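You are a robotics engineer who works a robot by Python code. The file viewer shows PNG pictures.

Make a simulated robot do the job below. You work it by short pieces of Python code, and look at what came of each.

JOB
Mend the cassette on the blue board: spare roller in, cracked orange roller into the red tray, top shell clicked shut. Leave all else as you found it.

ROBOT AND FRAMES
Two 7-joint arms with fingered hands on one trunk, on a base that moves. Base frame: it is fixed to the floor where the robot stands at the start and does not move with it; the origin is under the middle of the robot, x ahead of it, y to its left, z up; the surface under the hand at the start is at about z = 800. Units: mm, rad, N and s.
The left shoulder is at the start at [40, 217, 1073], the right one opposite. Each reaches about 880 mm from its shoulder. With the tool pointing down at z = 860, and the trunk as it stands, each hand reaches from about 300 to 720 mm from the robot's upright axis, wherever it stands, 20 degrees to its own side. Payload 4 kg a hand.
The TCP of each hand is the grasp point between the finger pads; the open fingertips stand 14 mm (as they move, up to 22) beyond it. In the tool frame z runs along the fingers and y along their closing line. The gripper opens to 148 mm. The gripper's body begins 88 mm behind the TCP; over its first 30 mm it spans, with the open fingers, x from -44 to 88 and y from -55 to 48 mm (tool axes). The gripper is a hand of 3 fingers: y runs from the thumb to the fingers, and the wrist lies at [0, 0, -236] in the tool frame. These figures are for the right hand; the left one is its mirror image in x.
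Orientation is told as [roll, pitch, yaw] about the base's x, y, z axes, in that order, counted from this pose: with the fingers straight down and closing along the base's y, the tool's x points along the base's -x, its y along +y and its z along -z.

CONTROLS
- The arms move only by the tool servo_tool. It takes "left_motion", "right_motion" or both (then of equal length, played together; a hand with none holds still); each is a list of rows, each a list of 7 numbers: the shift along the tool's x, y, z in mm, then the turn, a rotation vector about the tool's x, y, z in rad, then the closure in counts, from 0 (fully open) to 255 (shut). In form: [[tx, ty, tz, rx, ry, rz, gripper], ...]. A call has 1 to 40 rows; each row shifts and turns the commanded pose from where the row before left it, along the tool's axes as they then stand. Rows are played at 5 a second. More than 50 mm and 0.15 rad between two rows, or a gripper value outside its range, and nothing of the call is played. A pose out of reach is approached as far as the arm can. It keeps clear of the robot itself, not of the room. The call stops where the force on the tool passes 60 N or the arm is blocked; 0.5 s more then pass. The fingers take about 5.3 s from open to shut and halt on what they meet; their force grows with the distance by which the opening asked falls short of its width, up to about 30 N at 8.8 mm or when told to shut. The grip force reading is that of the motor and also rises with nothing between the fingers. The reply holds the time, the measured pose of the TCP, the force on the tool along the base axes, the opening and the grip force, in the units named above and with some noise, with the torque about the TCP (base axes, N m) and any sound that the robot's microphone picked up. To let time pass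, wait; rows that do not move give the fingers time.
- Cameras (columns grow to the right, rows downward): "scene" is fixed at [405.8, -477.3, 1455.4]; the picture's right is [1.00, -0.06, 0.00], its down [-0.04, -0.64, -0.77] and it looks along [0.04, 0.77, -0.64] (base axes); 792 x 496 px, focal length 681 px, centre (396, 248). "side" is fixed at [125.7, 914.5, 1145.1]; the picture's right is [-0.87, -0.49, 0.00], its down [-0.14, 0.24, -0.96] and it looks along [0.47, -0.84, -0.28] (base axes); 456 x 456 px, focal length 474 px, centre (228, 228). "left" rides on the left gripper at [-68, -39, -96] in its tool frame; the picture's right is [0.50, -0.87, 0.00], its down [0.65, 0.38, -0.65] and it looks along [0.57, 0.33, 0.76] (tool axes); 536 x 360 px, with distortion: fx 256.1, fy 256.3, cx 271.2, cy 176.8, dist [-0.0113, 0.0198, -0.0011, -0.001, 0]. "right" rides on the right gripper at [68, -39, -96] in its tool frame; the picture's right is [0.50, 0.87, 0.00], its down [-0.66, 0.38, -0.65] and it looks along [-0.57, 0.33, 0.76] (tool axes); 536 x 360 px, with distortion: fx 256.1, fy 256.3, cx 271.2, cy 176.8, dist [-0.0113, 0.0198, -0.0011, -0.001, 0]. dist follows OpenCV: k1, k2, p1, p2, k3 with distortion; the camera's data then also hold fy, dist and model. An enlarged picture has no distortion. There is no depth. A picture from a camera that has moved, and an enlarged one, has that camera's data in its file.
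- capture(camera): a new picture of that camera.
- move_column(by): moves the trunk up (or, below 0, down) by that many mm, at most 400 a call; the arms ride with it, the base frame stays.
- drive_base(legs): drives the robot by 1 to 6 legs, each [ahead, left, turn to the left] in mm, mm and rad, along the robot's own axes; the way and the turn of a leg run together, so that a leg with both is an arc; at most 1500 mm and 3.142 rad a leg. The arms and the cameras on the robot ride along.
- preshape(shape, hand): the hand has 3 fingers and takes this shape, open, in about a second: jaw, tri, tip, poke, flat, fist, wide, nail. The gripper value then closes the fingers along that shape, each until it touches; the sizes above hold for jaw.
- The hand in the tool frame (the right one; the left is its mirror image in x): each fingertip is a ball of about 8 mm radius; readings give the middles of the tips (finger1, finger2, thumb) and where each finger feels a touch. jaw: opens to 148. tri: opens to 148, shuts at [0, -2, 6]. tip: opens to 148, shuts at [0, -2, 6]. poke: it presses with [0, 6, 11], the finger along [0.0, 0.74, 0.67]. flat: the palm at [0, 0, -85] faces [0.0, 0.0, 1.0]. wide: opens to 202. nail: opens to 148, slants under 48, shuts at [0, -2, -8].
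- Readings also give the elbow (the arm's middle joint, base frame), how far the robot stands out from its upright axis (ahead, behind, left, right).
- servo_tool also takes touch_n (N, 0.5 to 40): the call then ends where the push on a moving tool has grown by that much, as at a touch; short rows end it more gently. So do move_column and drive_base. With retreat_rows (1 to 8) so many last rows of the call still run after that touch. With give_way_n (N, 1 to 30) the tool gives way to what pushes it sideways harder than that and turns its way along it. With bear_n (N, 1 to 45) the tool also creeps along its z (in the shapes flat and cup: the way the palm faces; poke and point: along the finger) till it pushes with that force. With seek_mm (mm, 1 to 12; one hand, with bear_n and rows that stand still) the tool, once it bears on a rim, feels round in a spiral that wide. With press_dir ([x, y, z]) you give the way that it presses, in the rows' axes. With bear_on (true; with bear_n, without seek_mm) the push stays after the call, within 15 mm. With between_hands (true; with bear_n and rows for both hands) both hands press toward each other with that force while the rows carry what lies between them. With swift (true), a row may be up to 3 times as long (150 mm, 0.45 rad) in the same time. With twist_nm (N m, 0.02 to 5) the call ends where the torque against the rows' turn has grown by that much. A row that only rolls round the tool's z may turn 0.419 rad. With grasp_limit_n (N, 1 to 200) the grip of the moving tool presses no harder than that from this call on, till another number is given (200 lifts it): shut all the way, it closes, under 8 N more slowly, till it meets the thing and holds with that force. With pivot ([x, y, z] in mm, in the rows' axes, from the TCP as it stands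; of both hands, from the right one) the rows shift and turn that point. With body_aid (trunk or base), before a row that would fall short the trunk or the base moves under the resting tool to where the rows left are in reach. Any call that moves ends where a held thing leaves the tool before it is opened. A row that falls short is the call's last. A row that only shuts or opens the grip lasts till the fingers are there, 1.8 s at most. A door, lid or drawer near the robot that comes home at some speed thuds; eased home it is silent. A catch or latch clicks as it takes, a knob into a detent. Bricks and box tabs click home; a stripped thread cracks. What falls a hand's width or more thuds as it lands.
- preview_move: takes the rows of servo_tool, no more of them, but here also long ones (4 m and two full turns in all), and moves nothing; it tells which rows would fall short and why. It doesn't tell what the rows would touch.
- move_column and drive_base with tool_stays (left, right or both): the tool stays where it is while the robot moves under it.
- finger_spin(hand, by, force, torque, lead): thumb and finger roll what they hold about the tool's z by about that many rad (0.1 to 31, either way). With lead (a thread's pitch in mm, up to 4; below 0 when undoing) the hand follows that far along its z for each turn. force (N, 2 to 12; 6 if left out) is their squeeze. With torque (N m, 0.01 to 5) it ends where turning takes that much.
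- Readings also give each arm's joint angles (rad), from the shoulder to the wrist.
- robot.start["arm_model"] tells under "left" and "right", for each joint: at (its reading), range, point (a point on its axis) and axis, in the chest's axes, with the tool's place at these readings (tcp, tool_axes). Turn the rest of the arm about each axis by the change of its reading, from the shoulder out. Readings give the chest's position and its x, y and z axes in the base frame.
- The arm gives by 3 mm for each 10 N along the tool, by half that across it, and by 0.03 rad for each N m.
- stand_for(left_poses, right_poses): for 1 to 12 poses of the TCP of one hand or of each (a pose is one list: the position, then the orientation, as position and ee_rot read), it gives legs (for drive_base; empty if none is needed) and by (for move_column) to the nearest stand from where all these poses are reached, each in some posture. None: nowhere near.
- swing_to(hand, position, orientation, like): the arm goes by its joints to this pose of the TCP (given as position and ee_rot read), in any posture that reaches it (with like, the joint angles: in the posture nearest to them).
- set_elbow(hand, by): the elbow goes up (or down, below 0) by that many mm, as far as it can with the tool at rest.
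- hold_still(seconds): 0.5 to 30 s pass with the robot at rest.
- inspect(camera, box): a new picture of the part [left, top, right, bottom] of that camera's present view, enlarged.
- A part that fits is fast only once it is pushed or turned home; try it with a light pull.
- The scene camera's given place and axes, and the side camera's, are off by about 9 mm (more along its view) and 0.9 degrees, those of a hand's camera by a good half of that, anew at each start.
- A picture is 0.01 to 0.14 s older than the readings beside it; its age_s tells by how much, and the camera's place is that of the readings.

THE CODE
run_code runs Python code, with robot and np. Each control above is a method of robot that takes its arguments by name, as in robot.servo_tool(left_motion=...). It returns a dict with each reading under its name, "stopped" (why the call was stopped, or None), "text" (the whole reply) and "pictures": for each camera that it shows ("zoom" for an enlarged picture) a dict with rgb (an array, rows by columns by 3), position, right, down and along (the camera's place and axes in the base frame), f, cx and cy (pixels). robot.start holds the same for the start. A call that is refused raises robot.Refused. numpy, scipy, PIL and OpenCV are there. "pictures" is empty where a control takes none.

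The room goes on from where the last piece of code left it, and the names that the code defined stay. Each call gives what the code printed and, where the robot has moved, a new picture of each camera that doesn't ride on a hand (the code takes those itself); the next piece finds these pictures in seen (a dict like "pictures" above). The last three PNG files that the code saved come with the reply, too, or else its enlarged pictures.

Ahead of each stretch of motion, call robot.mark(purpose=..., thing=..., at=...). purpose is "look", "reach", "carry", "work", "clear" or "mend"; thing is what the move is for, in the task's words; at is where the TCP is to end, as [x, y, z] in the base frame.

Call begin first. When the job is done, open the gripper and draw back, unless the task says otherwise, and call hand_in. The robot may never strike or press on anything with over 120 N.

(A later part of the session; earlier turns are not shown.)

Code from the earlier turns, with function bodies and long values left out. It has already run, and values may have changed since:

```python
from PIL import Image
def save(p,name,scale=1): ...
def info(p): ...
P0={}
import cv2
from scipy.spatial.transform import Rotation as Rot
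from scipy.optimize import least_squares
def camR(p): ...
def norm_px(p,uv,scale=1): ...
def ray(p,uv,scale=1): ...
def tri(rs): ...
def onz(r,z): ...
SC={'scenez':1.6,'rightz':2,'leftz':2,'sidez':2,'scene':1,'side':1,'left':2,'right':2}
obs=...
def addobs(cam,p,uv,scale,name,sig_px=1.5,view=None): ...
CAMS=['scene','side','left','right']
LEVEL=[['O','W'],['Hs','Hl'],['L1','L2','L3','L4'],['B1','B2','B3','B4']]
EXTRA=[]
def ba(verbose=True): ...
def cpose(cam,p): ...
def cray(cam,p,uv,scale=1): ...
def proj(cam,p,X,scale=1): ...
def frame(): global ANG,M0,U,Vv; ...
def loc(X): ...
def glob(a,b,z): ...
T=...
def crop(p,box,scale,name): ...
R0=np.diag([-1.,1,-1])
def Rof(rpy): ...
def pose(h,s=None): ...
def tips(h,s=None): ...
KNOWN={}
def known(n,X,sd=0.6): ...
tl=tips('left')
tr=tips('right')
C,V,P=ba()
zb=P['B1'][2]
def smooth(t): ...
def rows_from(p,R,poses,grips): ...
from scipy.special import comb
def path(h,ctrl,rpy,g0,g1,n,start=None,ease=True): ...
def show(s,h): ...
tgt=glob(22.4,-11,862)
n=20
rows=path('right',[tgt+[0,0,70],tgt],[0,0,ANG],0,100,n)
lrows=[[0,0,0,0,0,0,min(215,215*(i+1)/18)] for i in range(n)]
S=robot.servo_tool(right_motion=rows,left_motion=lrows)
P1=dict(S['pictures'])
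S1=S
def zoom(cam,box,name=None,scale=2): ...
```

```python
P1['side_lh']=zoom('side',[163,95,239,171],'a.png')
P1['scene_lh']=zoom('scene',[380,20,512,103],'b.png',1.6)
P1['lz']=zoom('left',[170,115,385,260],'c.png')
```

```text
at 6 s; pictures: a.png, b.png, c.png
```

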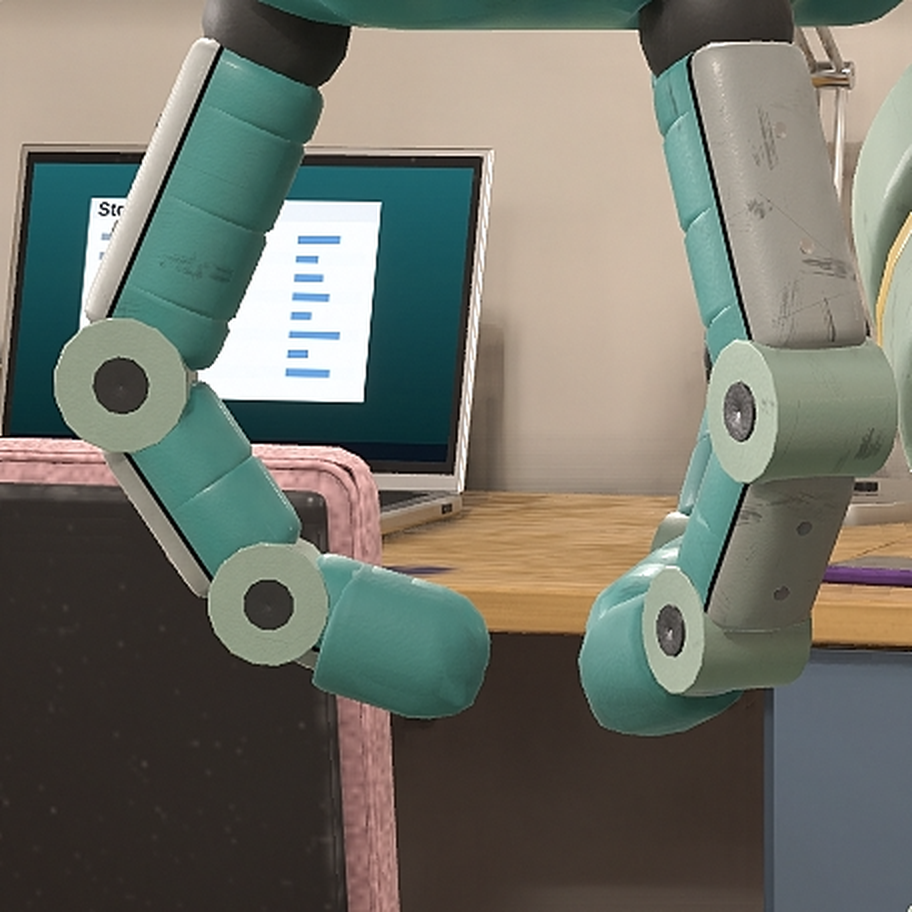

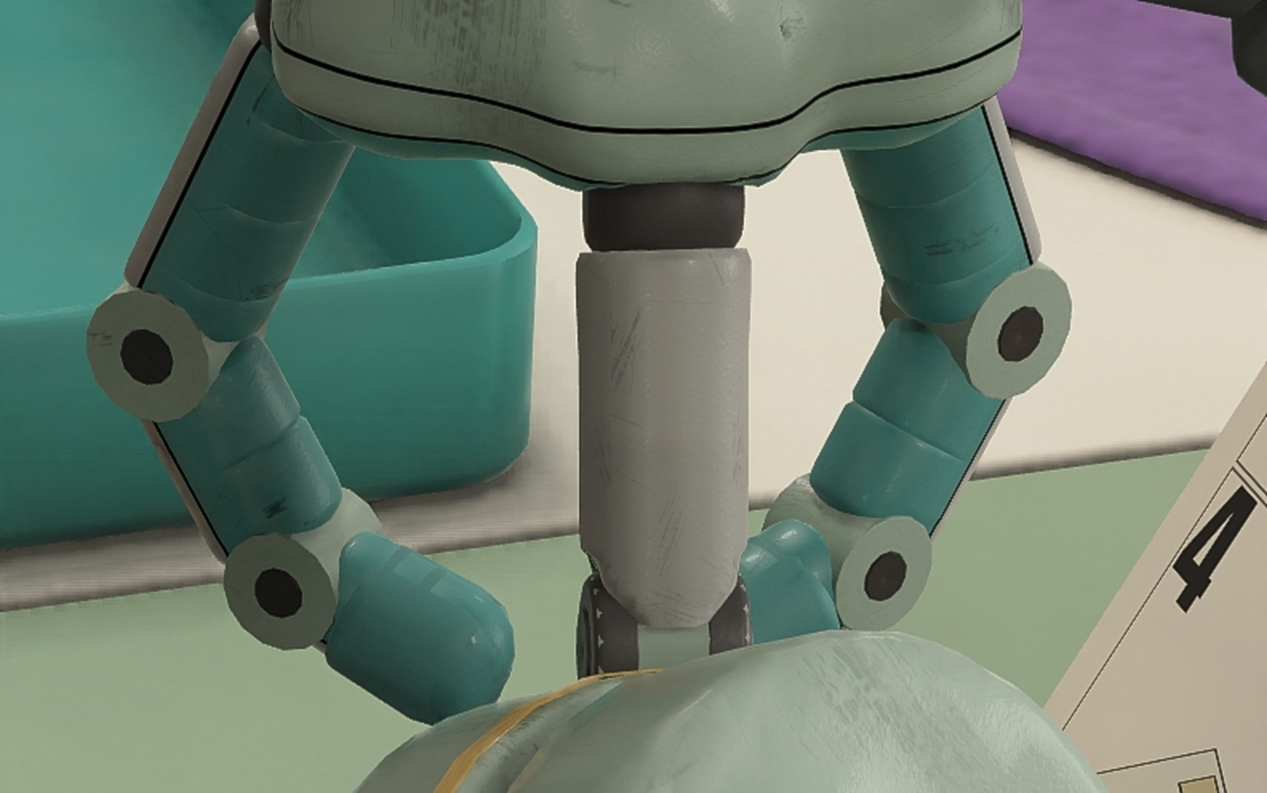

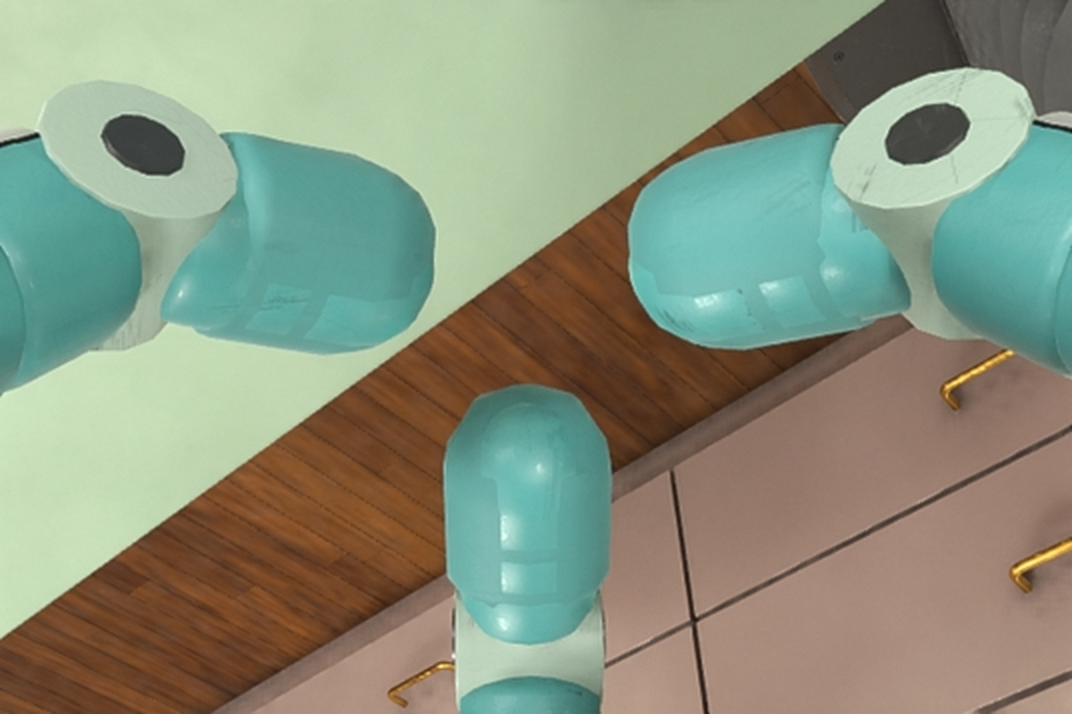

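```python
MOUNT={}
for h in ['left','right']:
    ts=[];Rs=[]
    for s,pp in [(robot.start,P0),(S1,P1)]:
        p,R=pose(h,s); ts.append(R.T@(np.array(pp[h]['position'])-p)); Rs.append(R.T@camR(pp[h]))
    print(h,np.round(ts,2).tolist(),np.round(Rs[0].T,4).tolist(),np.round(Rs[1].T,4).tolist())
    MOUNT[h]=(np.mean(ts,0),Rot.from_matrix(Rs).mean().as_matrix())
ST={}   # state -> (hand,p,R)
def state(name,h,s,pic=None):
    p,R=pose(h,s)
    if pic is not None:
        R2=camR(pic)@MOUNT[h][1].T; R=Rot.from_matrix([R,R2]).mean().as_matrix(); p=(p+np.array(pic['position'])-R2@MOUNT[h][0])/2
    ST[name]=(h,p,R,np.array(s[h+'_fingertips']))
state('L0','left',robot.start,P0['left']);state('R0','right',robot.start,P0['right']);state('L1','left',S1,P1['left']);state('R1','right',S1,P1['right'])
OB=[]  # cam, camstate, xn, target, sigma
def ob(cam,p,uv,scale,target,sig=1.5):
    cs=None
    if cam in ST: cs=cam; cam=ST[cs][0]
    OB.append((cam,cs,norm_px(p,uv,scale),target,sig/(p['f']*scale)))
for k,o in obs.items():
    for c,uv in o.items():
        cam=c.rstrip('z'); cam={'left':'L0','right':'R0'}.get(cam,cam)
        ob(cam,P0[c],uv,SC[c],k,1.5 if not k.startswith('B') else 2.5)
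for k,uv in {'O':(286,127),'W':(783,404),'Hs':(320,353),'Hl':(568,476),'L1':(137,365),'L2':(103,433),'L3':(636,595),'L4':(589,645),'Pin':(1019,543)}.items(): ob('R1',P1['rz'],uv,2,k)
def hub(st,shape,f,j): return ('hub',st,shape,f,j)
H=[('side',P1['sidez'],2,'R1','j100',[(1,'m',(141,180)),(1,'d',(154,381)),(0,'m',(792,232)),(0,'d',(778,436))]),
('scene',P1['scenez'],1.6,'R1','j100',[(2,'d',(570,397))]),
('R1',P1['right'],2,'R1','j100',[(2,'d',(339,252)),(0,'d',(825,225)),(0,'m',(940,323))]),
('L1',P1['left'],2,'R1','j100',[(0,'d',(836,103)),(0,'m',(867,131))]),
('side',P0['side_lh'],2,'L0','open',[(0,'m',(184,374)),(0,'d',(129,544)),(1,'m',(677,393)),(1,'d',(715,581))]),
('side',P0['side_rh'],2,'R0','open',[(1,'m',(181,442)),(1,'d',(113,610)),(0,'m',(733,457)),(0,'d',(769,638)),(2,'d',(660,579))]),
('R0',P0['right'],2,'R0','open',[(2,'d',(220,198)),(0,'d',(912,195)),(0,'m',(948,324))]),
('L0',P0['left'],2,'L0','open',[(0,'d',(176,200)),(0,'m',(145,345)),(2,'d',(937,190))]),
('side',P1['side_lh'],2,'L1','n215',[(0,'m',(121,385)),(0,'d',(269,604)),(1,'m',(739,410)),(1,'d',(671,630))]),
('scene',P1['scene_lh'],1.6,'L1','n215',[(1,'m',(147,356)),(1,'d',(278,592)),(0,'m',(1020,334)),(0,'d',(885,574))]),
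('L1',P1['lz'],2,'L1','n215',[(0,'d',(144,145)),(2,'d',(927,133))]),
('L1',P1['left'],2,'L1','n215',[(0,'m',(226,345))])]
def addhubs(H):
    for cam,p,sc,st,sh,l in H:
        for f,j,uv in l: ob(cam,p,uv,sc,hub(st,sh,f,j),1.5)
addhubs(H)
for st,f,uv,pic in [('L0',0,(119,651),P0['side_lh']),('L0',1,(766,702),P0['side_lh']),('R0',0,(813,757),P0['side_rh']),('R0',1,(82,720),P0['side_rh']),('R0',2,(619,683),P0['side_rh']),
   ('R1',1,(205,479),P1['sidez']),('R1',0,(760,530),P1['sidez']),('R1',2,(585,355),P1['sidez']),('L1',0,(428,654),P1['side_lh']),('L1',1,(648,667),P1['side_lh'])]:
    ob('side',pic,uv,2,('tip',st,f),4)
ob('scene',P1['scene_lh'],(447,652),1.6,('tip','L1',1),5)
for f,uv in [(0,(343,257)),(2,(722,252)),(1,(527,462))]: ob('L1',P1['lz'],uv,2,('tip','L1',f),6)
FIX={c:(np.array(P0[c]['position'],float),camR(P0[c])) for c in ['scene','side']}
def fdir(h,f):
    d=np.array([[0.8660,0.5,0],[-0.8660,0.5,0],[0,-1,0]][f]); 
    if h=='left': d=d*[-1,1,1]
    return d
SH0={'open':[62,-44,76,-14],'j100':[62,-44,62,-14],'n215':[60,-44,40,-15]}
rv=lambda v: cv2.Rodrigues(np.asarray(v,float))[0]
EXTRA=[]
def ba2(verbose=True):
    global C,P,DS,SHP,WW
    names=sorted({o[3] for o in OB if isinstance(o[3],str)}); sts=sorted(ST); shs=sorted({o[3][2] for o in OB if not isinstance(o[3],str) and o[3][0]=='hub'})
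    x0=np.r_[np.zeros(24+6*len(sts)),np.ravel([P[n] for n in names]),np.ravel([SH0.get(s,SH0['n215']) for s in shs]),10,9]
    def unpack(x):
        i=0;out=[]
        for keys,w in [(CAMS,6),(sts,6),(names,3),(shs,4)]:
            out.append({k:x[i+w*j:i+w*j+w] for j,k in enumerate(keys)}); i+=w*len(keys)
        return out+[x[i:]]
    def res(x):
        C,D,P,SHP,W=unpack(x); r=[]
        HP={s:(ST[s][1]+D[s][:3],rv(D[s][3:])@ST[s][2]) for s in sts}
        CP={}
        for c in FIX: CP[c]=(FIX[c][0]+FIX[c][1]@C[c][:3],FIX[c][1]@rv(C[c][3:]))
        for s in sts:
            h=ST[s][0];p,R=HP[s];t,M=MOUNT[h]; CP[s]=(p+R@(t+M@C[h][:3]),R@M@rv(C[h][3:]))
        for cam,cs,xn,tg,sg in OB:
            o,R=CP[cs or cam]; e=0
            if isinstance(tg,str): X=P[tg]
            elif tg[0]=='tip': p,Q=HP[tg[1]]; X=p+Q@ST[tg[1]][3][tg[2]]; e=0.4
            else:
                _,s,sh,f,j=tg; p,Q=HP[s]; d=fdir(ST[s][0],f); k=0 if j=='m' else 1
                X=p+Q@(d*SHP[sh][2*k]+[0,0,SHP[sh][2*k+1]]); t=Q@np.array([-d[1],d[0],0]); X=X+t*np.sign(t@(o-X))*W[k]; e=0.15
            q=R.T@(X-o); r+=list((q[:2]/q[2]-xn[:2])/np.hypot(sg,e/q[2]))
        for c in CAMS:
            k=1 if c in('scene','side') else 0.55
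            r+=list(C[c][:3]/(np.array([5,5,10])*k))+list(C[c][3:]/(0.0095*k))
        for s in sts: r+=list(D[s][:3]/0.5)+list(D[s][3:]/0.002)
        for g in LEVEL:
            g=[a for a in g if a in P]
            for a in g[1:]: r.append((P[a][2]-P[g[0]][2])/0.15)
        for f in EXTRA: r+=list(np.atleast_1d(f(C,P)))
        return np.array(r)
    s=least_squares(res,x0,x_scale='jac',loss='soft_l1',f_scale=2)
    C,DS,P,SHP,WW=unpack(s.x); sd=unpack(np.sqrt(np.diag(np.linalg.inv(s.jac.T@s.jac)))); frame()
    if verbose:
        for c in CAMS: print(c,np.round(C[c][:3],1),np.round(np.degrees(C[c][3:]),2),'sd',np.round(sd[0][c][:3],1))
        for k in sts: print(k,np.round(DS[k][:3],2),np.round(DS[k][3:],4))
        for n in names: print(n,np.round(P[n],1),np.round(sd[2][n],1),loc(P[n]))
        print({k:np.round(v,1).tolist() for k,v in SHP.items()},WW,'ANG',ANG,M0)
        rr=res(s.x)[:2*len(OB)].reshape(-1,2)
        print('rms',rr.std(),[(o[1] or o[0],o[3],np.round(e,1).tolist()) for o,e in zip(OB,rr) if np.abs(e).max()>2])
ba2()
for k,o in T.items():
    X,e=tri([cray(c.rstrip('z'),P0[c],uv,SC[c]) for c,uv in o.items()]); print(k,loc(X),e)
print(loc(pose('right')[0]))
```

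```text
left [[-67.86, -38.27, -95.74], [-68.06, -39.07, -97.03]] [[0.5001, -0.8659, -0.002], [0.6543, 0.3794, -0.6542], [0.5673, 0.3259, 0.7563]] [[0.501, -0.8654, -0.0013], [0.6537, 0.3794, -0.6548], [0.5671, 0.3272, 0.7558]]
right [[67.74, -38.88, -97.01], [67.78, -40.6, -96.95]] [[0.5026, 0.8645, 0.0004], [-0.6547, 0.381, -0.6528], [-0.5646, 0.3278, 0.7575]] [[0.4984, 0.8669, 0.0001], [-0.6555, 0.3769, -0.6545], [-0.5674, 0.3261, 0.7561]]
scene [12.9 14.9 -5.5] [-0.31 -0.04 -0.05] sd [3.2 5.  1.9]
side [ 0.7 -0.9 -7.9] [-0.1   0.44  0.13] sd [1.5 1.2 2. ]
left [-2.1 -1.8 -4. ] [ 0.14 -0.04  0.65] sd [0.3 0.3 0.4]
right [ -5.6   0.7 -12.9] [0.31 0.01 0.57] sd [0.5 0.4 0.5]
L0 [ 0.6  -0.25 -0.  ] [-0.0028  0.0004  0.0006]
L1 [-0.31  0.06 -0.44] [ 0.0013 -0.0007 -0.0005]
R0 [-0.11 -0.31 -0.23] [-0.0003  0.      0.0001]
R1 [-0.17  0.63  0.9 ] [-0.0034 -0.0008 -0.0002]
B1 [672.7 -21.4 812.2] [1.2 1.7 1. ] [ 150.9 -169.1  812.2]
B2 [598.4 309.2 812.2] [2.2 3.1 1. ] [150.  169.8 812.2]
B3 [417.4 266.6 812.2] [2.  1.8 1. ] [-35.9 167.5 812.2]
B4 [489.3 -63.  812.2] [1.6 1.7 1. ] [ -37.1 -169.9  812.2]
Hl [509.8 137.4 826.9] [0.4 0.6 0.6] [ 26.3  21.3 826.9]
Hs [519.   95.7 826.8] [0.4 0.6 0.6] [ 26.3 -21.4 826.8]
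L1 [535.6  77.1 829.7] [0.4 0.6 0.6] [ 38.4 -43.1 829.7]
L2 [548.3  80.  829.7] [0.4 0.6 0.6] [ 51.5 -43.  829.7]
L3 [516.8 161.2 829.8] [0.4 0.6 0.6] [ 38.3  43.1 829.8]
L4 [529.5 164.3 829.8] [0.4 0.6 0.6] [ 51.4  43.3 829.8]
O [497.4  71.8 827.6] [0.4 0.6 0.6] [  0.  -40.  827.6]
Pin [470.8 204.  823.3] [0.4 0.6 0.6] [  2.6  94.8 823.3]
S [462.2 243.  826.3] [0.5 0.6 0.7] [  2.7 134.7 826.3]
W [480.1 150.  827.6] [0.4 0.6 0.6] [ -0.   40.  827.6]
{'j100': [65.6, -47.9, 62.6, -14.4], 'n215': [58.7, -43.5, 40.3, -15.1], 'open': [66.4, -47.8, 78.2, -16.1]} [9.11810696 8.51551268] ANG 0.21830081193006826 [488.74045868 110.92139938   0.        ]
rms 1.6929528142505346 [('side', ('hub', 'R1', 'j100', 1, 'd'), [3.3, -0.6]), ('side', ('hub', 'R1', 'j100', 0, 'd'), [-2.9, -1.2]), ('scene', ('hub', 'R1', 'j100', 2, 'd'), [0.9, 13.6]), ('R1', ('hub', 'R1', 'j100', 2, 'd'), [-11.2, -10.1]), ('R1', ('hub', 'R1', 'j100', 0, 'd'), [-0.7, 3.3]), ('R0', ('hub', 'R0', 'open', 2, 'd'), [7.2, 2.0]), ('side', ('tip', 'R1', 2), [0.5, 2.7])]
nest corner nearO top [-17.1 -57.2 820. ] [1.3, 1.5, 0.3]
nest corner nearO bot [-17.1 -56.8 812.5] [0.8, 0.8, 0.4]
block nearO top corner [-15.5 -55.9 823.3] [0.9, 0.8, 0.3]
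shell top corner nearO [ -9.3 -49.2 829.5] [0.7, 0.7, 0.2]
shell top corner farO [ 54.3 -49.1 828.9] [0.3, 0.3, 0.1]
shell top corner nearW [ -9.3  50.5 829.4] [0.4, 0.5, 0.5]
shell top corner farW [ 54.6  48.4 829.7] [0.5, 0.5]
bar1 end top [ 71.1 -50.4 823.9] [0.2, 0.2]
[ 20.   -8.5 863.1]
at 6 s; pictures: none, as the robot has not moved
```

```python
for i,o in enumerate(OB):
    tg=o[3]
    if not isinstance(tg,str) and tg[0]=='hub' and tg[3]==2 and tg[2] in('j100','open'):
        OB[i]=(o[0],o[1],o[2],('hub',tg[1],tg[2]+'T'+tg[1],2,tg[4]),o[4])
OB[:]=[o for o in OB if not(not isinstance(o[3],str) and o[3][0]=='hub' and o[3][2].startswith('openT'))]
SH0['j100TR1']=[62,-46,54,-15]
ob('scene',P1['scenez'],(607,268),1.6,hub('R1','j100TR1',2,'m'),10)
ob('side',P1['sidez'],(657,45),2,hub('R1','j100TR1',2,'m'),8)
ob('side',P1['sidez'],(637,242),2,hub('R1','j100TR1',2,'d'),2)
for h,sx in [('left',-1),('right',1)]:
    a=np.array([-0.5670*sx,0.3274,0.7559]);a/=np.linalg.norm(a); r_=np.array([0.5,0.8660*sx,0]); d=np.cross(a,r_)
    MOUNT[h]=(np.array([67.9*sx,-39.2,-96.4]),np.array([r_,d,a]).T)
state('L0','left',robot.start,P0['left']);state('R0','right',robot.start,P0['right']);state('L1','left',S1,P1['left']);state('R1','right',S1,P1['right'])
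ba2()
for k,o in T.items():
    X,e=tri([cray(c.rstrip('z'),P0[c],uv,SC[c]) for c,uv in o.items()]); print(k,loc(X),e)
print(loc(pose('right')[0]),loc(ST['R1'][1]+DS['R1'][:3]))
```

```text
scene [ 6.1  1.4 -4.3] [-1.15  0.39  0.14] sd [2.8 3.3 1.8]
side [ 1.4 -1.2 -9.4] [-0.12  0.4   0.11] sd [1.6 1.3 2. ]
left [-2.7 -1.3 -4. ] [0.2  0.05 0.74] sd [0.3 0.3 0.4]
right [ -4.5   0.8 -11.7] [0.26 0.04 0.41] sd [0.5 0.4 0.5]
L0 [0.4  0.01 0.08] [-0.0013  0.0005  0.0007]
L1 [-0.35 -0.02 -0.29] [ 0.0006 -0.0005  0.0002]
R0 [-0.14 -0.09 -0.43] [-0.0005  0.0004 -0.0006]
R1 [0.07 0.11 0.71] [ 0.0003 -0.0001  0.0001]
B1 [672.1 -20.2 812.3] [1.2 1.7 1. ] [ 150.9 -168.6  812.3]
B2 [598.  309.1 812.3] [2.3 3.  1. ] [149.9 168.9 812.3]
B3 [417.  267.1 812.3] [2.  1.8 1. ] [-35.9 167.2 812.3]
B4 [488.8 -61.3 812.3] [1.6 1.7 1. ] [ -37.  -169.   812.3]
Hl [509.4 138.1 827. ] [0.4 0.5 0.6] [ 26.3  21.2 827. ]
Hs [518.5  96.7 826.9] [0.4 0.5 0.6] [ 26.2 -21.2 826.9]
L1 [535.   78.2 829.8] [0.4 0.6 0.6] [ 38.3 -42.8 829.8]
L2 [547.7  81.1 829.7] [0.4 0.6 0.6] [ 51.4 -42.7 829.7]
L3 [516.3 161.9 829.8] [0.4 0.6 0.6] [ 38.2  42.9 829.8]
L4 [529.  165.  829.8] [0.4 0.6 0.6] [ 51.3  43.2 829.8]
O [496.9  72.9 827.8] [0.4 0.5 0.6] [ -0.  -39.7 827.8]
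Pin [470.4 204.4 823.2] [0.4 0.5 0.6] [  2.6  94.4 823.2]
S [461.8 243.4 826.2] [0.5 0.6 0.6] [  2.7 134.4 826.2]
W [479.7 150.4 827.7] [0.4 0.5 0.6] [  0.   39.7 827.7]
{'j100': [65.9, -47.5, 63.7, -13.6], 'j100TR1': [66.2, -48.6, 56.1, -15.9], 'n215': [58.7, -43.6, 40.3, -15.2], 'open': [66.5, -47.9, 78.0, -16.1]} [8.98346608 8.27034044] ANG 0.21870513129545727 [488.31663206 111.66542917   0.        ]
rms 0.44120230642826275 [('side', ('tip', 'R1', 2), [0.5, 2.3])]
nest corner nearO top [-17.2 -56.9 820.2] [1.1, 1.3, 0.3]
nest corner nearO bot [-17.2 -56.6 812.8] [0.4, 0.6, 0.4]
block nearO top corner [-15.7 -55.6 823.6] [0.4, 0.5, 0.2]
shell top corner nearO [ -9.4 -48.9 829.8] [0.3, 0.3, 0.2]
shell top corner farO [ 54.2 -48.9 829. ] [0.2, 0.2, 0.1]
shell top corner nearW [ -9.4  49.9 829.4] [0.3, 0.5, 0.4]
shell top corner farW [ 54.5  48.4 829.7] [0.3, 0.3]
bar1 end top [ 71.1 -50.2 823.8] [0.3, 0.3]
[ 20.3  -9.3 863.1] [ 20.4 -10.  864.1]
at 6 s; pictures: none, as the robot has not moved
```

```python
def est(st): return ST[st][1]+DS[st][:3], rv(DS[st][3:])@ST[st][2]
tgt=glob(22.5,-12.4,834.4)
rows=path('right',[tgt+[0,0,12],tgt],[0,0,ANG],100,110,8,start=est('R1'))
S=robot.servo_tool(right_motion=rows,touch_n=5); show(S,'right'); S2=S
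P2={}
P2['right']=robot.capture(camera='right')['pictures']['right']
P2['rz']=zoom('right',[160,70,430,250],'a.png')
P2['sidez']=zoom('side',[212,215,288,291],'b.png')
P2['scenez']=zoom('scene',[395,280,527,363],'c.png',1.6)
```

```text
right stopped None t 8.5 pos [511.7, 104.8, 832.7] loc [ 21.3 -11.8 832.7] rot [-0.002, 0.0, 0.215] F [0.8, -0.4, 0.0] T [0.01, -0.02, 0.01] open 84.7 gf 0.0 tips [[42.1, 25.0, 6.1], [-43.3, 24.4, 6.3], [-1.1, -51.2, 6.2]]
    right joints allow a turn about the tool's z of : [1.222, -5.061]
at 9 s; pictures: scene, side, a.png, b.png, c.png
```

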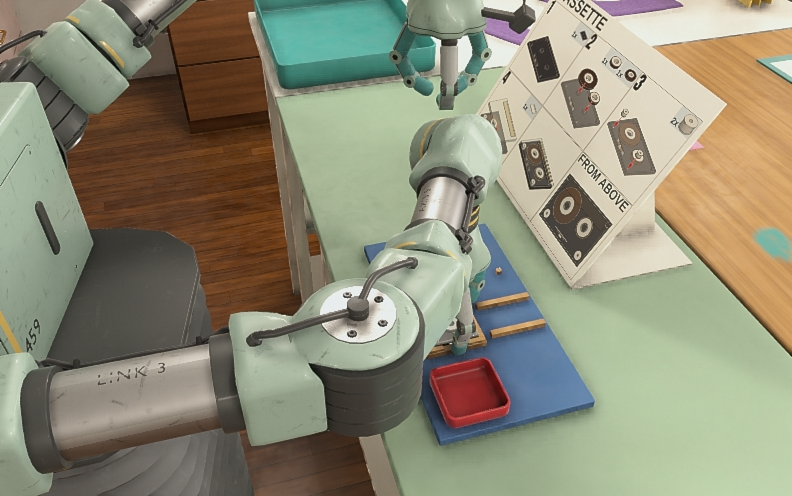

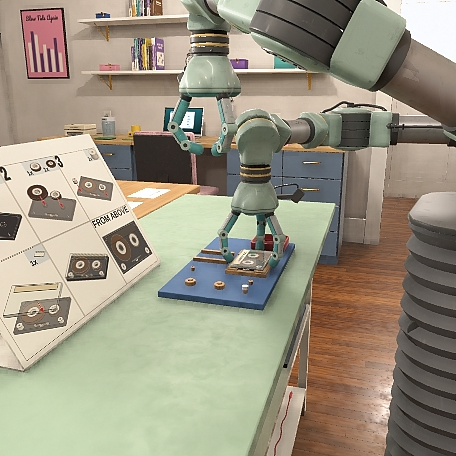

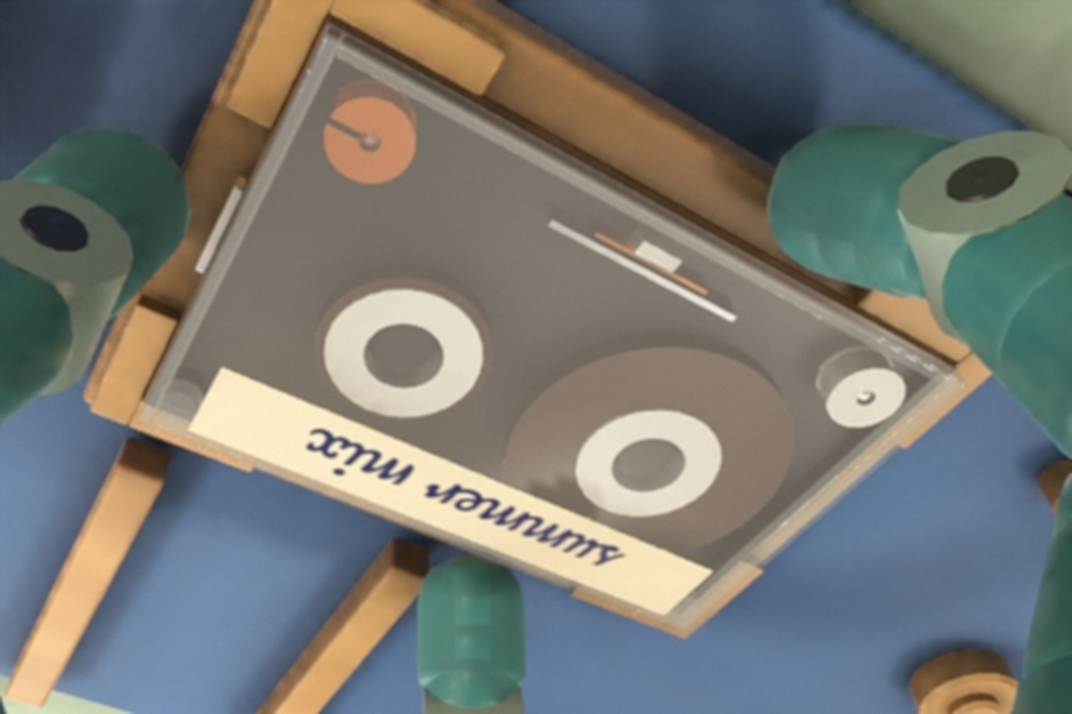

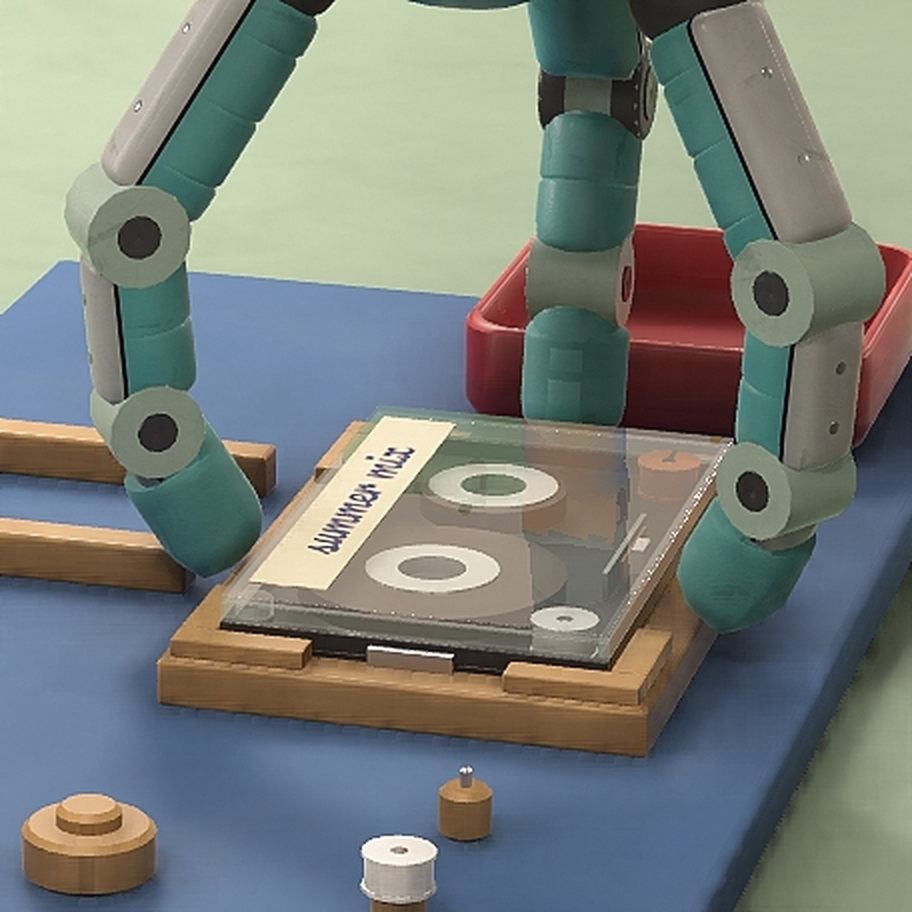

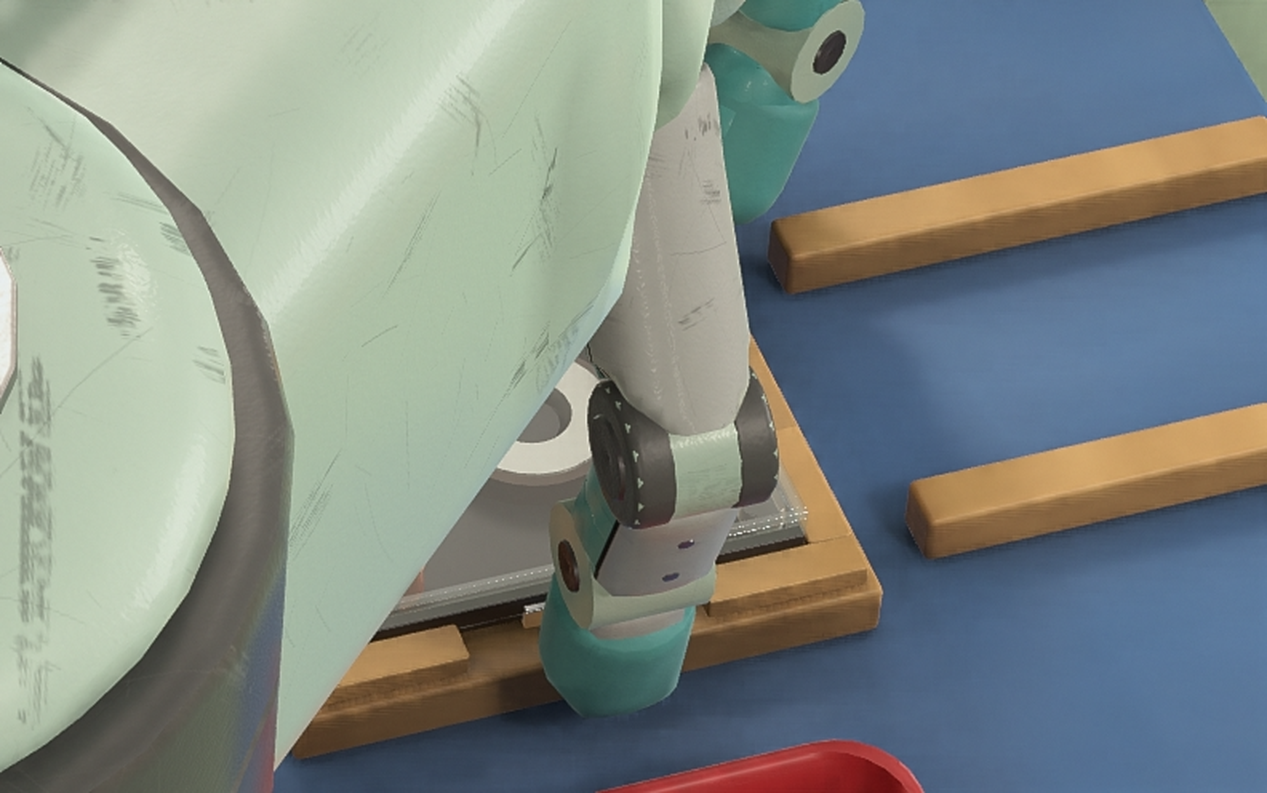

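```python
state('R2','right',S2,P2['right'])
print(P2['right']['position'],P2['rz']['position'])
for k,uv in {'O':(370,140),'W':(866,397),'Hs':(404,353),'Hl':(648,463),'L1':(221,368),'L2':(188,428),'L3':(713,571),'L4':(668,615)}.items(): ob('R2',P2['rz'],uv,2,k)
SH0['j110']=[66,-47.5,61,-13.6];SH0['j110T']=[66,-48,54,-15]
addhubs([('side',P2['sidez'],2,'R2','j110',[(1,'m',(139,237)),(1,'d',(158,432)),(0,'m',(770,293)),(0,'d',(752,492))]),
('R2',P2['rz'],2,'R2','j110',[(0,'d',(982,179))]),('scene',P2['scenez'],1.6,'R2','j110',[(1,'d',(829,52))]),
('R2',P2['rz'],2,'R2','j110T',[(2,'d',(55,227))]),('scene',P2['scenez'],1.6,'R2','j110T',[(2,'d',(569,564))]),('side',P2['sidez'],2,'R2','j110T',[(2,'d',(627,283))])])
ob('scene',P2['scenez'],(609,457),1.6,hub('R2','j110T',2,'m'),10)
ba2(); p,R=est('R2'); print(loc(p),Rot.from_matrix(R@R0).as_euler('xyz'),[loc(p+R@t) for t in ST['R2'][3]])
```

```text
[454.6  52.4 930.3] [454.6  52.4 930.3]
scene [ 5.5  1.  -5.3] [-1.2   0.42  0.16] sd [2.5 3.1 1.6]
side [  1.9  -0.9 -10.3] [-0.13  0.37  0.07] sd [1.5 1.3 1.8]
left [-2.7 -1.4 -4.1] [0.16 0.03 0.74] sd [0.3 0.3 0.4]
right [ -5.    1.1 -12.3] [0.34 0.06 0.4 ] sd [0.4 0.3 0.4]
L0 [ 0.39  0.01 -0.01] [-0.0015  0.0007  0.0009]
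L1 [-0.37 -0.02 -0.38] [ 0.0008 -0.0003 -0.0001]
R0 [-0.17 -0.22 -0.41] [-0.0004  0.0006 -0.0005]
R1 [-0.25  0.33  0.28] [0.0003 0.0008 0.    ]
R2 [ 0.4  -0.08  0.52] [-0.     -0.0012 -0.    ]
B1 [672.4 -20.5 811.8] [1.2 1.7 0.9] [ 151.1 -169.   811.8]
B2 [598.  309.1 811.8] [2.2 3.  0.9] [150.2 168.9 811.8]
B3 [416.6 267.2 811.8] [1.9 1.8 0.9] [-36.  167.5 811.8]
B4 [488.7 -61.8 811.8] [1.5 1.7 0.9] [ -37.1 -169.3  811.8]
Hl [509.2 137.9 826.5] [0.3 0.4 0.5] [ 26.3  21.2 826.5]
Hs [518.4  96.5 826.5] [0.3 0.4 0.5] [ 26.3 -21.3 826.5]
L1 [535.   78.  829.4] [0.3 0.4 0.5] [ 38.5 -42.9 829.4]
L2 [547.7  80.8 829.3] [0.4 0.4 0.5] [ 51.4 -42.9 829.3]
L3 [516.2 161.8 829.4] [0.4 0.5 0.5] [ 38.3  43.  829.4]
L4 [528.8 165.  829.4] [0.4 0.5 0.5] [ 51.4  43.3 829.4]
O [496.8  72.6 827.4] [0.3 0.4 0.5] [ -0.  -39.8 827.4]
Pin [470.1 204.4 822.9] [0.4 0.5 0.5] [  2.7  94.6 822.9]
S [461.5 243.5 825.9] [0.4 0.5 0.5] [  2.7 134.6 825.9]
W [479.5 150.4 827.4] [0.3 0.4 0.5] [  0.   39.8 827.4]
{'j100': [65.9, -47.7, 63.7, -13.8], 'j100TR1': [66.7, -48.8, 56.7, -16.1], 'j110': [65.0, -47.2, 61.8, -13.4], 'j110T': [66.1, -47.3, 55.0, -16.1], 'n215': [58.8, -43.6, 40.3, -15.1], 'open': [66.5, -47.9, 78.1, -16.1]} [8.89707575 8.18661527] ANG 0.2192819195962478 [488.13511689 111.51734924   0.        ]
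rms 0.459543630854228 [('side', ('tip', 'R1', 2), [0.6, 2.6])]
[ 22.3 -11.9 833.7] [-0.0027212  -0.00035283  0.21470085] [array([-19.7,  13.3, 827.5]), array([ 65.7,  12.3, 827.4]), array([ 23.2, -63.1, 827.7])]
at 9 s; pictures: none, as the robot has not moved
```

```python
rows=[[0,0,-0.6,0,0,0,118],[0,0,0,0,0,0,126],[0,0,0,0,0,0,134],[0,0,0,0,0,0,138],[0,0,0,0,0,0,138],[0,0,0,0,0,0,138]]
S=robot.servo_tool(right_motion=rows,grasp_limit_n=20); show(S,'right'); S3=S
P3={}
P3['right']=robot.capture(camera='right')['pictures']['right']
P3['rz']=zoom('right',[160,70,430,250],'a.png')
P3['sidez']=zoom('side',[212,215,288,291],'b.png')
P3['scenez']=zoom('scene',[395,280,527,363],'c.png',1.6)
```

```text
right stopped None t 10.4 pos [514.0, 105.7, 834.5] loc [ 24.  -11.3 834.5] rot [-0.008, 0.0, 0.215] F [-0.4, 2.9, 0.6] T [-0.22, -0.02, 0.04] open 70.9 gf 10.2 tips [[41.2, 21.4, 6.0], [-41.6, 22.1, 6.8], [-0.6, -36.6, 5.2]]
    left_mean force : [-0.12, 0.14, 0.13]
    right_mean force : [-0.33, 2.35, 0.59]
    right_touch : [[37.8, 25.9, 12.9], [-40.3, 27.1, 14.3], [0.8, -33.7, 8.0]]
    right joints allow a turn about the tool's z of : [1.222, -5.061]
    heard : pop
at 10 s; pictures: scene, side, a.png, b.png, c.png
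```

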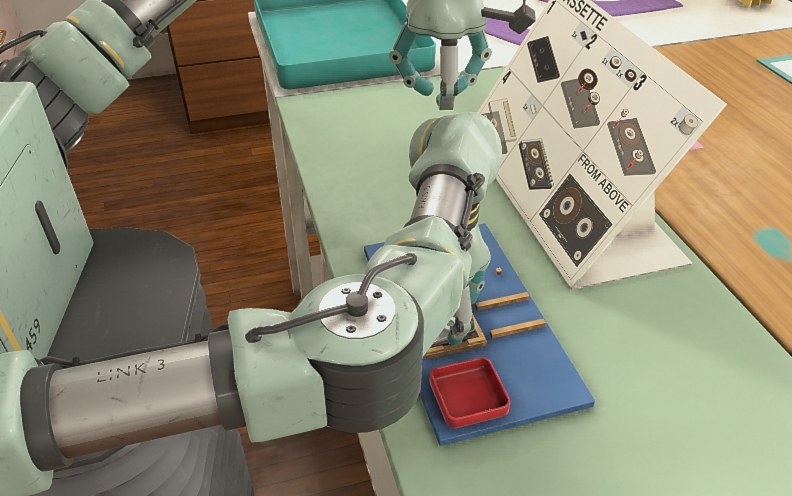

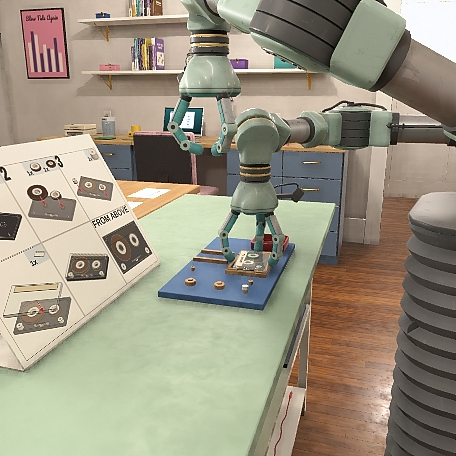

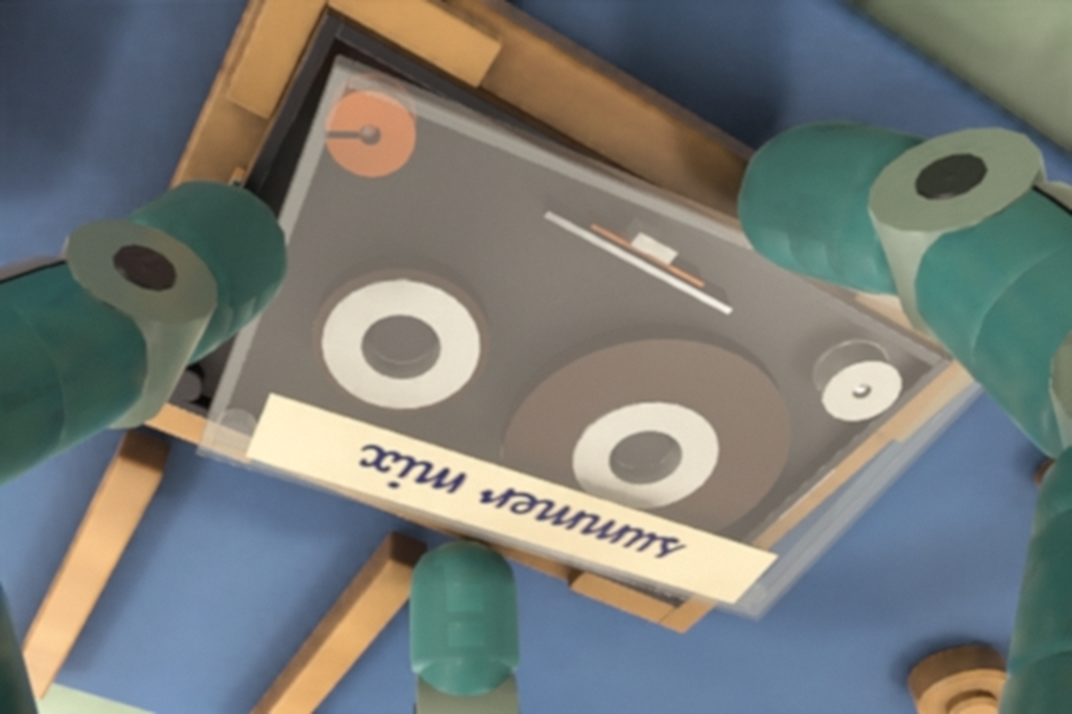

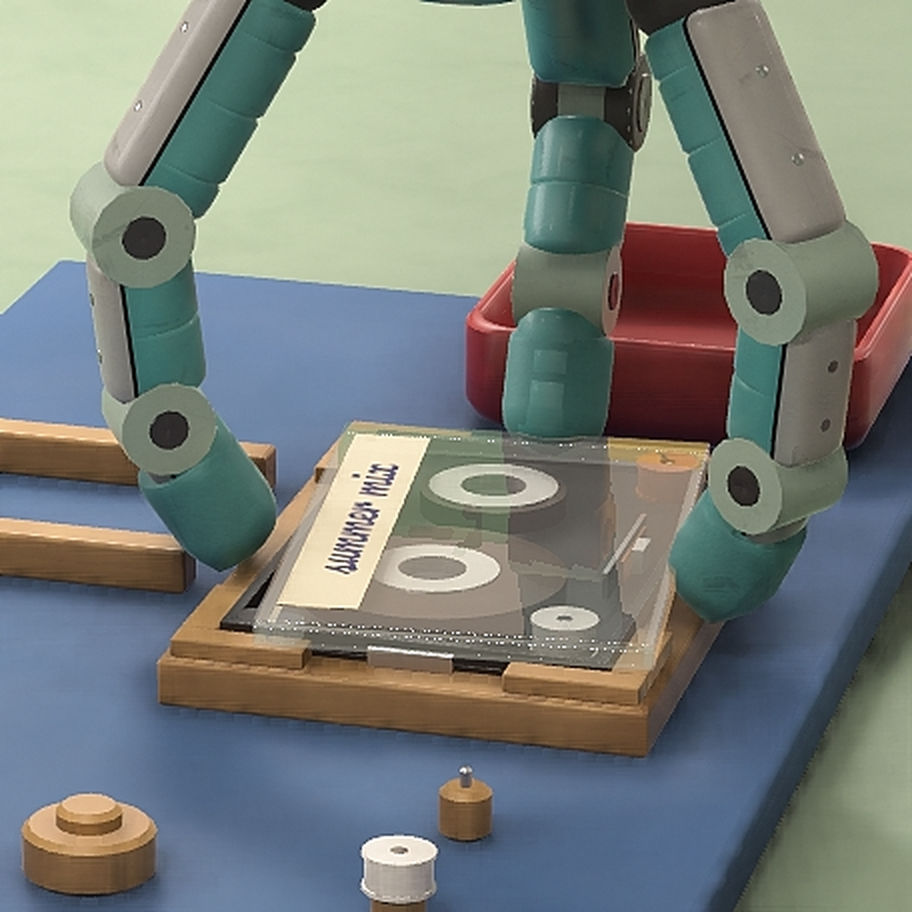

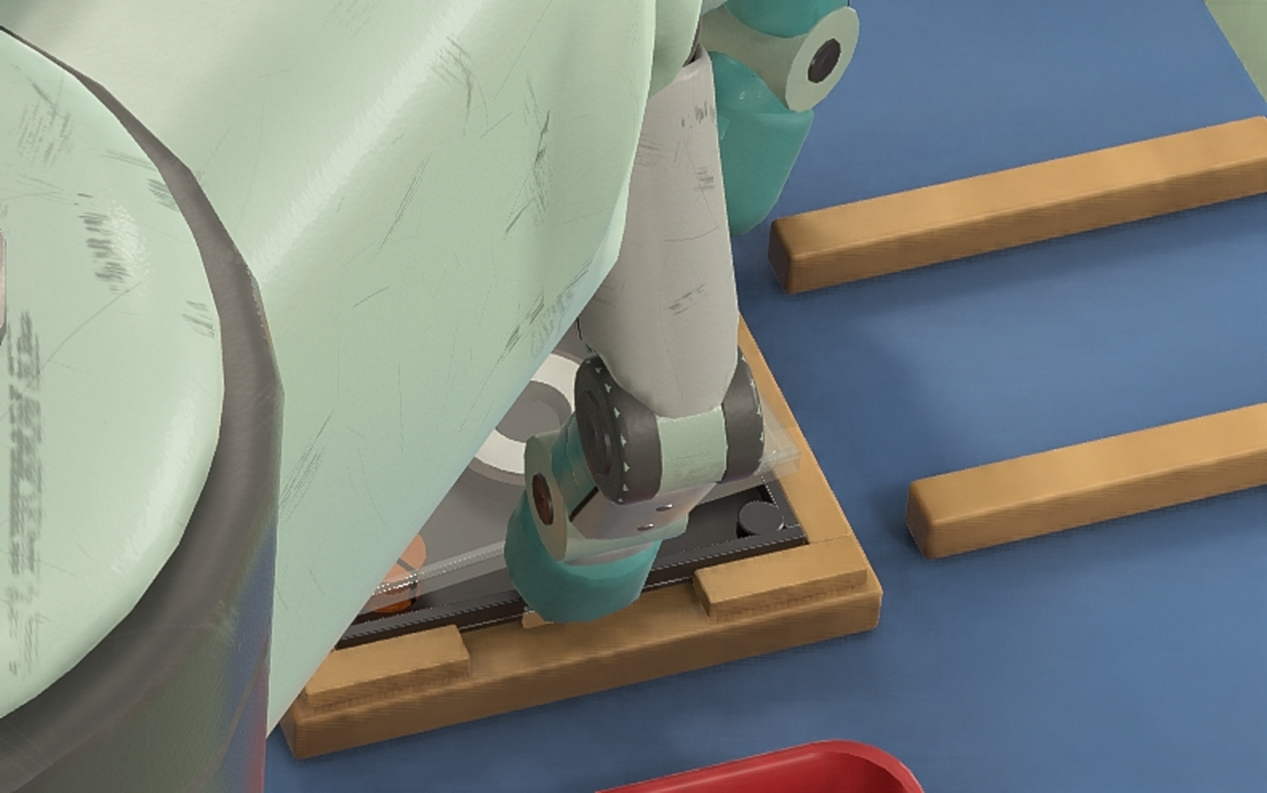

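```python
state('R3','right',S3,P3['right'])
for k,uv in {'W':(862,391),'Hs':(401,344),'Hl':(646,455)}.items(): ob('R3',P3['rz'],uv,2,k)
ob('R3',P3['rz'],(370,133),2,'O',4)
for k in ['a3','b3','t3']: SH0[k]=[66,-47.5,58,-13.6]
addhubs([('side',P3['sidez'],2,'R3','b3',[(1,'m',(144,238)),(1,'d',(168,429))]),('side',P3['sidez'],2,'R3','a3',[(0,'m',(764,292)),(0,'d',(743,485))]),
('R3',P3['rz'],2,'R3','a3',[(0,'d',(951,176))]),('scene',P3['scenez'],1.6,'R3','b3',[(1,'d',(824,61))]),
('R3',P3['rz'],2,'R3','t3',[(2,'d',(144,267))]),('scene',P3['scenez'],1.6,'R3','t3',[(2,'d',(543,498))]),('side',P3['sidez'],2,'R3','t3',[(2,'d',(613,292))])])
ob('scene',P3['scenez'],(594,432),1.6,hub('R3','t3',2,'m'),10)
ba2(); p,R=est('R3'); print(loc(p),Rot.from_matrix(R@R0).as_euler('xyz'),[loc(p+R@t) for t in ST['R3'][3]])
def cpose(cam,p=None):
    if cam in ST:
        h=ST[cam][0]; q,R=est(cam) if cam in DS else ST[cam][1:3]; t,M=MOUNT[h]; return q+R@(t+M@C[h][:3]),R@M@rv(C[h][3:])
    R=camR(p); c=C[cam]
    return np.array(p['position'],float)+R@c[:3], R@rv(c[3:])
L=[]
for k,a,b in [('L1',(271,393),(431,437)),('L2',(247,455),(354,435)),('L3',(779,556),(359,609)),('L4',(734,604),(274,604))]:
    X,e=tri([cray('R3',P3['rz'],a,2),cray('side',P3['sidez'],b,2)]); L.append(X); print(k,loc(X),e,loc(P[k]))
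def drawball(im,cam,p,X,r,scale,col=(255,0,0)):
    o,R=cpose(cam,p); d=(X-o)/np.linalg.norm(X-o); a=np.cross(d,[0,0,1.]);a/=np.linalg.norm(a);b=np.cross(d,a)
    pts=[X+r*(np.cos(t)*a+np.sin(t)*b) for t in np.linspace(0,2*np.pi,40)]
    cv2.polylines(im,[np.round(proj(cam,p,pts,scale)*16).astype(np.int32)],True,col,1,cv2.LINE_AA,4)
def big(p,scale): return cv2.resize(np.asarray(p['rgb']).astype(np.uint8),None,fx=scale,fy=scale,interpolation=cv2.INTER_CUBIC)
for cam,pic,sc,nm in [('R3',P3['rz'],2,'a.png'),('side',P3['sidez'],2,'b.png'),('scene',P3['scenez'],1.6,'c.png')]:
    im=big(pic,sc)
    for t in ST['R3'][3]: drawball(im,cam,pic,p+R@t,8,sc)
    for t in S3['right_touch']: drawball(im,cam,pic,p+R@np.array(t),0.5,sc,(255,255,0))
    Image.fromarray(im).save(nm)
```

```text
scene [ 6.1  1.3 -4.8] [-1.16  0.39  0.15] sd [2.4 3.  1.5]
side [  2.3  -0.9 -11.1] [-0.13  0.32  0.11] sd [1.5 1.3 1.7]
left [-2.6 -1.4 -4.2] [ 0.14 -0.01  0.7 ] sd [0.3 0.3 0.4]
right [ -4.7   1.  -12. ] [0.28 0.08 0.37] sd [0.3 0.3 0.4]
L0 [ 0.44  0.15 -0.  ] [-0.0011  0.0005  0.0008]
L1 [-0.3   0.09 -0.33] [ 0.0006 -0.0005  0.0001]
R0 [-0.07 -0.12 -0.61] [-0.0006  0.0006 -0.0006]
R1 [-0.01  0.45  0.2 ] [ 0.0002  0.0005 -0.0001]
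R2 [0.66 0.07 0.49] [-0.0004 -0.0017  0.0001]
R3 [-0.78 -0.72  0.19] [ 0.0008  0.0004 -0.0002]
B1 [672.6 -19.8 811.8] [1.1 1.7 0.9] [ 151.2 -168.9  811.8]
B2 [598.  309.7 811.8] [2.2 3.  0.9] [150.2 169.  811.8]
B3 [416.7 267.7 811.8] [1.9 1.8 0.9] [-36.  167.5 811.8]
B4 [488.9 -61.2 811.8] [1.5 1.7 0.9] [ -37.1 -169.3  811.8]
Hl [509.4 138.4 826.4] [0.3 0.4 0.5] [ 26.3  21.1 826.4]
Hs [518.6  97.  826.4] [0.3 0.4 0.5] [ 26.3 -21.3 826.4]
L1 [535.1  78.6 829.3] [0.3 0.4 0.5] [ 38.4 -42.9 829.3]
L2 [547.8  81.4 829.3] [0.3 0.4 0.5] [ 51.4 -42.9 829.3]
L3 [516.3 162.3 829.4] [0.3 0.4 0.5] [ 38.3  42.9 829.4]
L4 [528.9 165.5 829.3] [0.4 0.4 0.5] [ 51.3  43.3 829.3]
O [496.9  73.2 827.3] [0.3 0.4 0.5] [ -0.  -39.8 827.3]
Pin [470.3 204.9 822.8] [0.4 0.4 0.5] [  2.6  94.5 822.8]
S [461.6 244.  825.8] [0.4 0.5 0.5] [  2.7 134.5 825.8]
W [479.6 150.9 827.3] [0.3 0.4 0.4] [  0.   39.8 827.3]
{'a3': [64.1, -45.4, 59.8, -11.7], 'b3': [63.9, -45.4, 59.9, -11.8], 'j100': [66.0, -47.7, 63.8, -13.7], 'j100TR1': [66.4, -48.8, 56.2, -16.1], 'j110': [65.0, -47.1, 61.9, -13.4], 'j110T': [65.7, -47.2, 54.6, -16.0], 'n215': [58.8, -43.6, 40.3, -15.1], 'open': [66.6, -48.0, 78.2, -16.1], 't3': [60.7, -43.8, 45.2, -15.6]} [8.86890869 8.16087909] ANG 0.21971367212000167 [488.29177661 112.05359258   0.        ]
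rms 0.505397486197355 [('side', ('tip', 'R1', 2), [0.7, 2.5])]
[ 22.4 -12.1 835.5] [-0.00748376  0.00087372  0.21427603] [array([-18.7,   9.5, 829.4]), array([ 64.1,   9.7, 828.5]), array([ 22.8, -48.8, 830.6])]
L1 [ 40.8 -34.6 829.4] [0.1, 0.1] [ 38.4 -42.9 829.3]
L2 [ 54.1 -32.9 828.9] [0.0, 0.0] [ 51.4 -42.9 829.3]
L3 [ 31.   51.1 829.7] [0.2, 0.2] [ 38.3  42.9 829.4]
L4 [ 44.4  52.8 829.6] [0.0, 0.0] [ 51.3  43.3 829.3]
at 10 s; pictures: a.png, b.png, c.png
```

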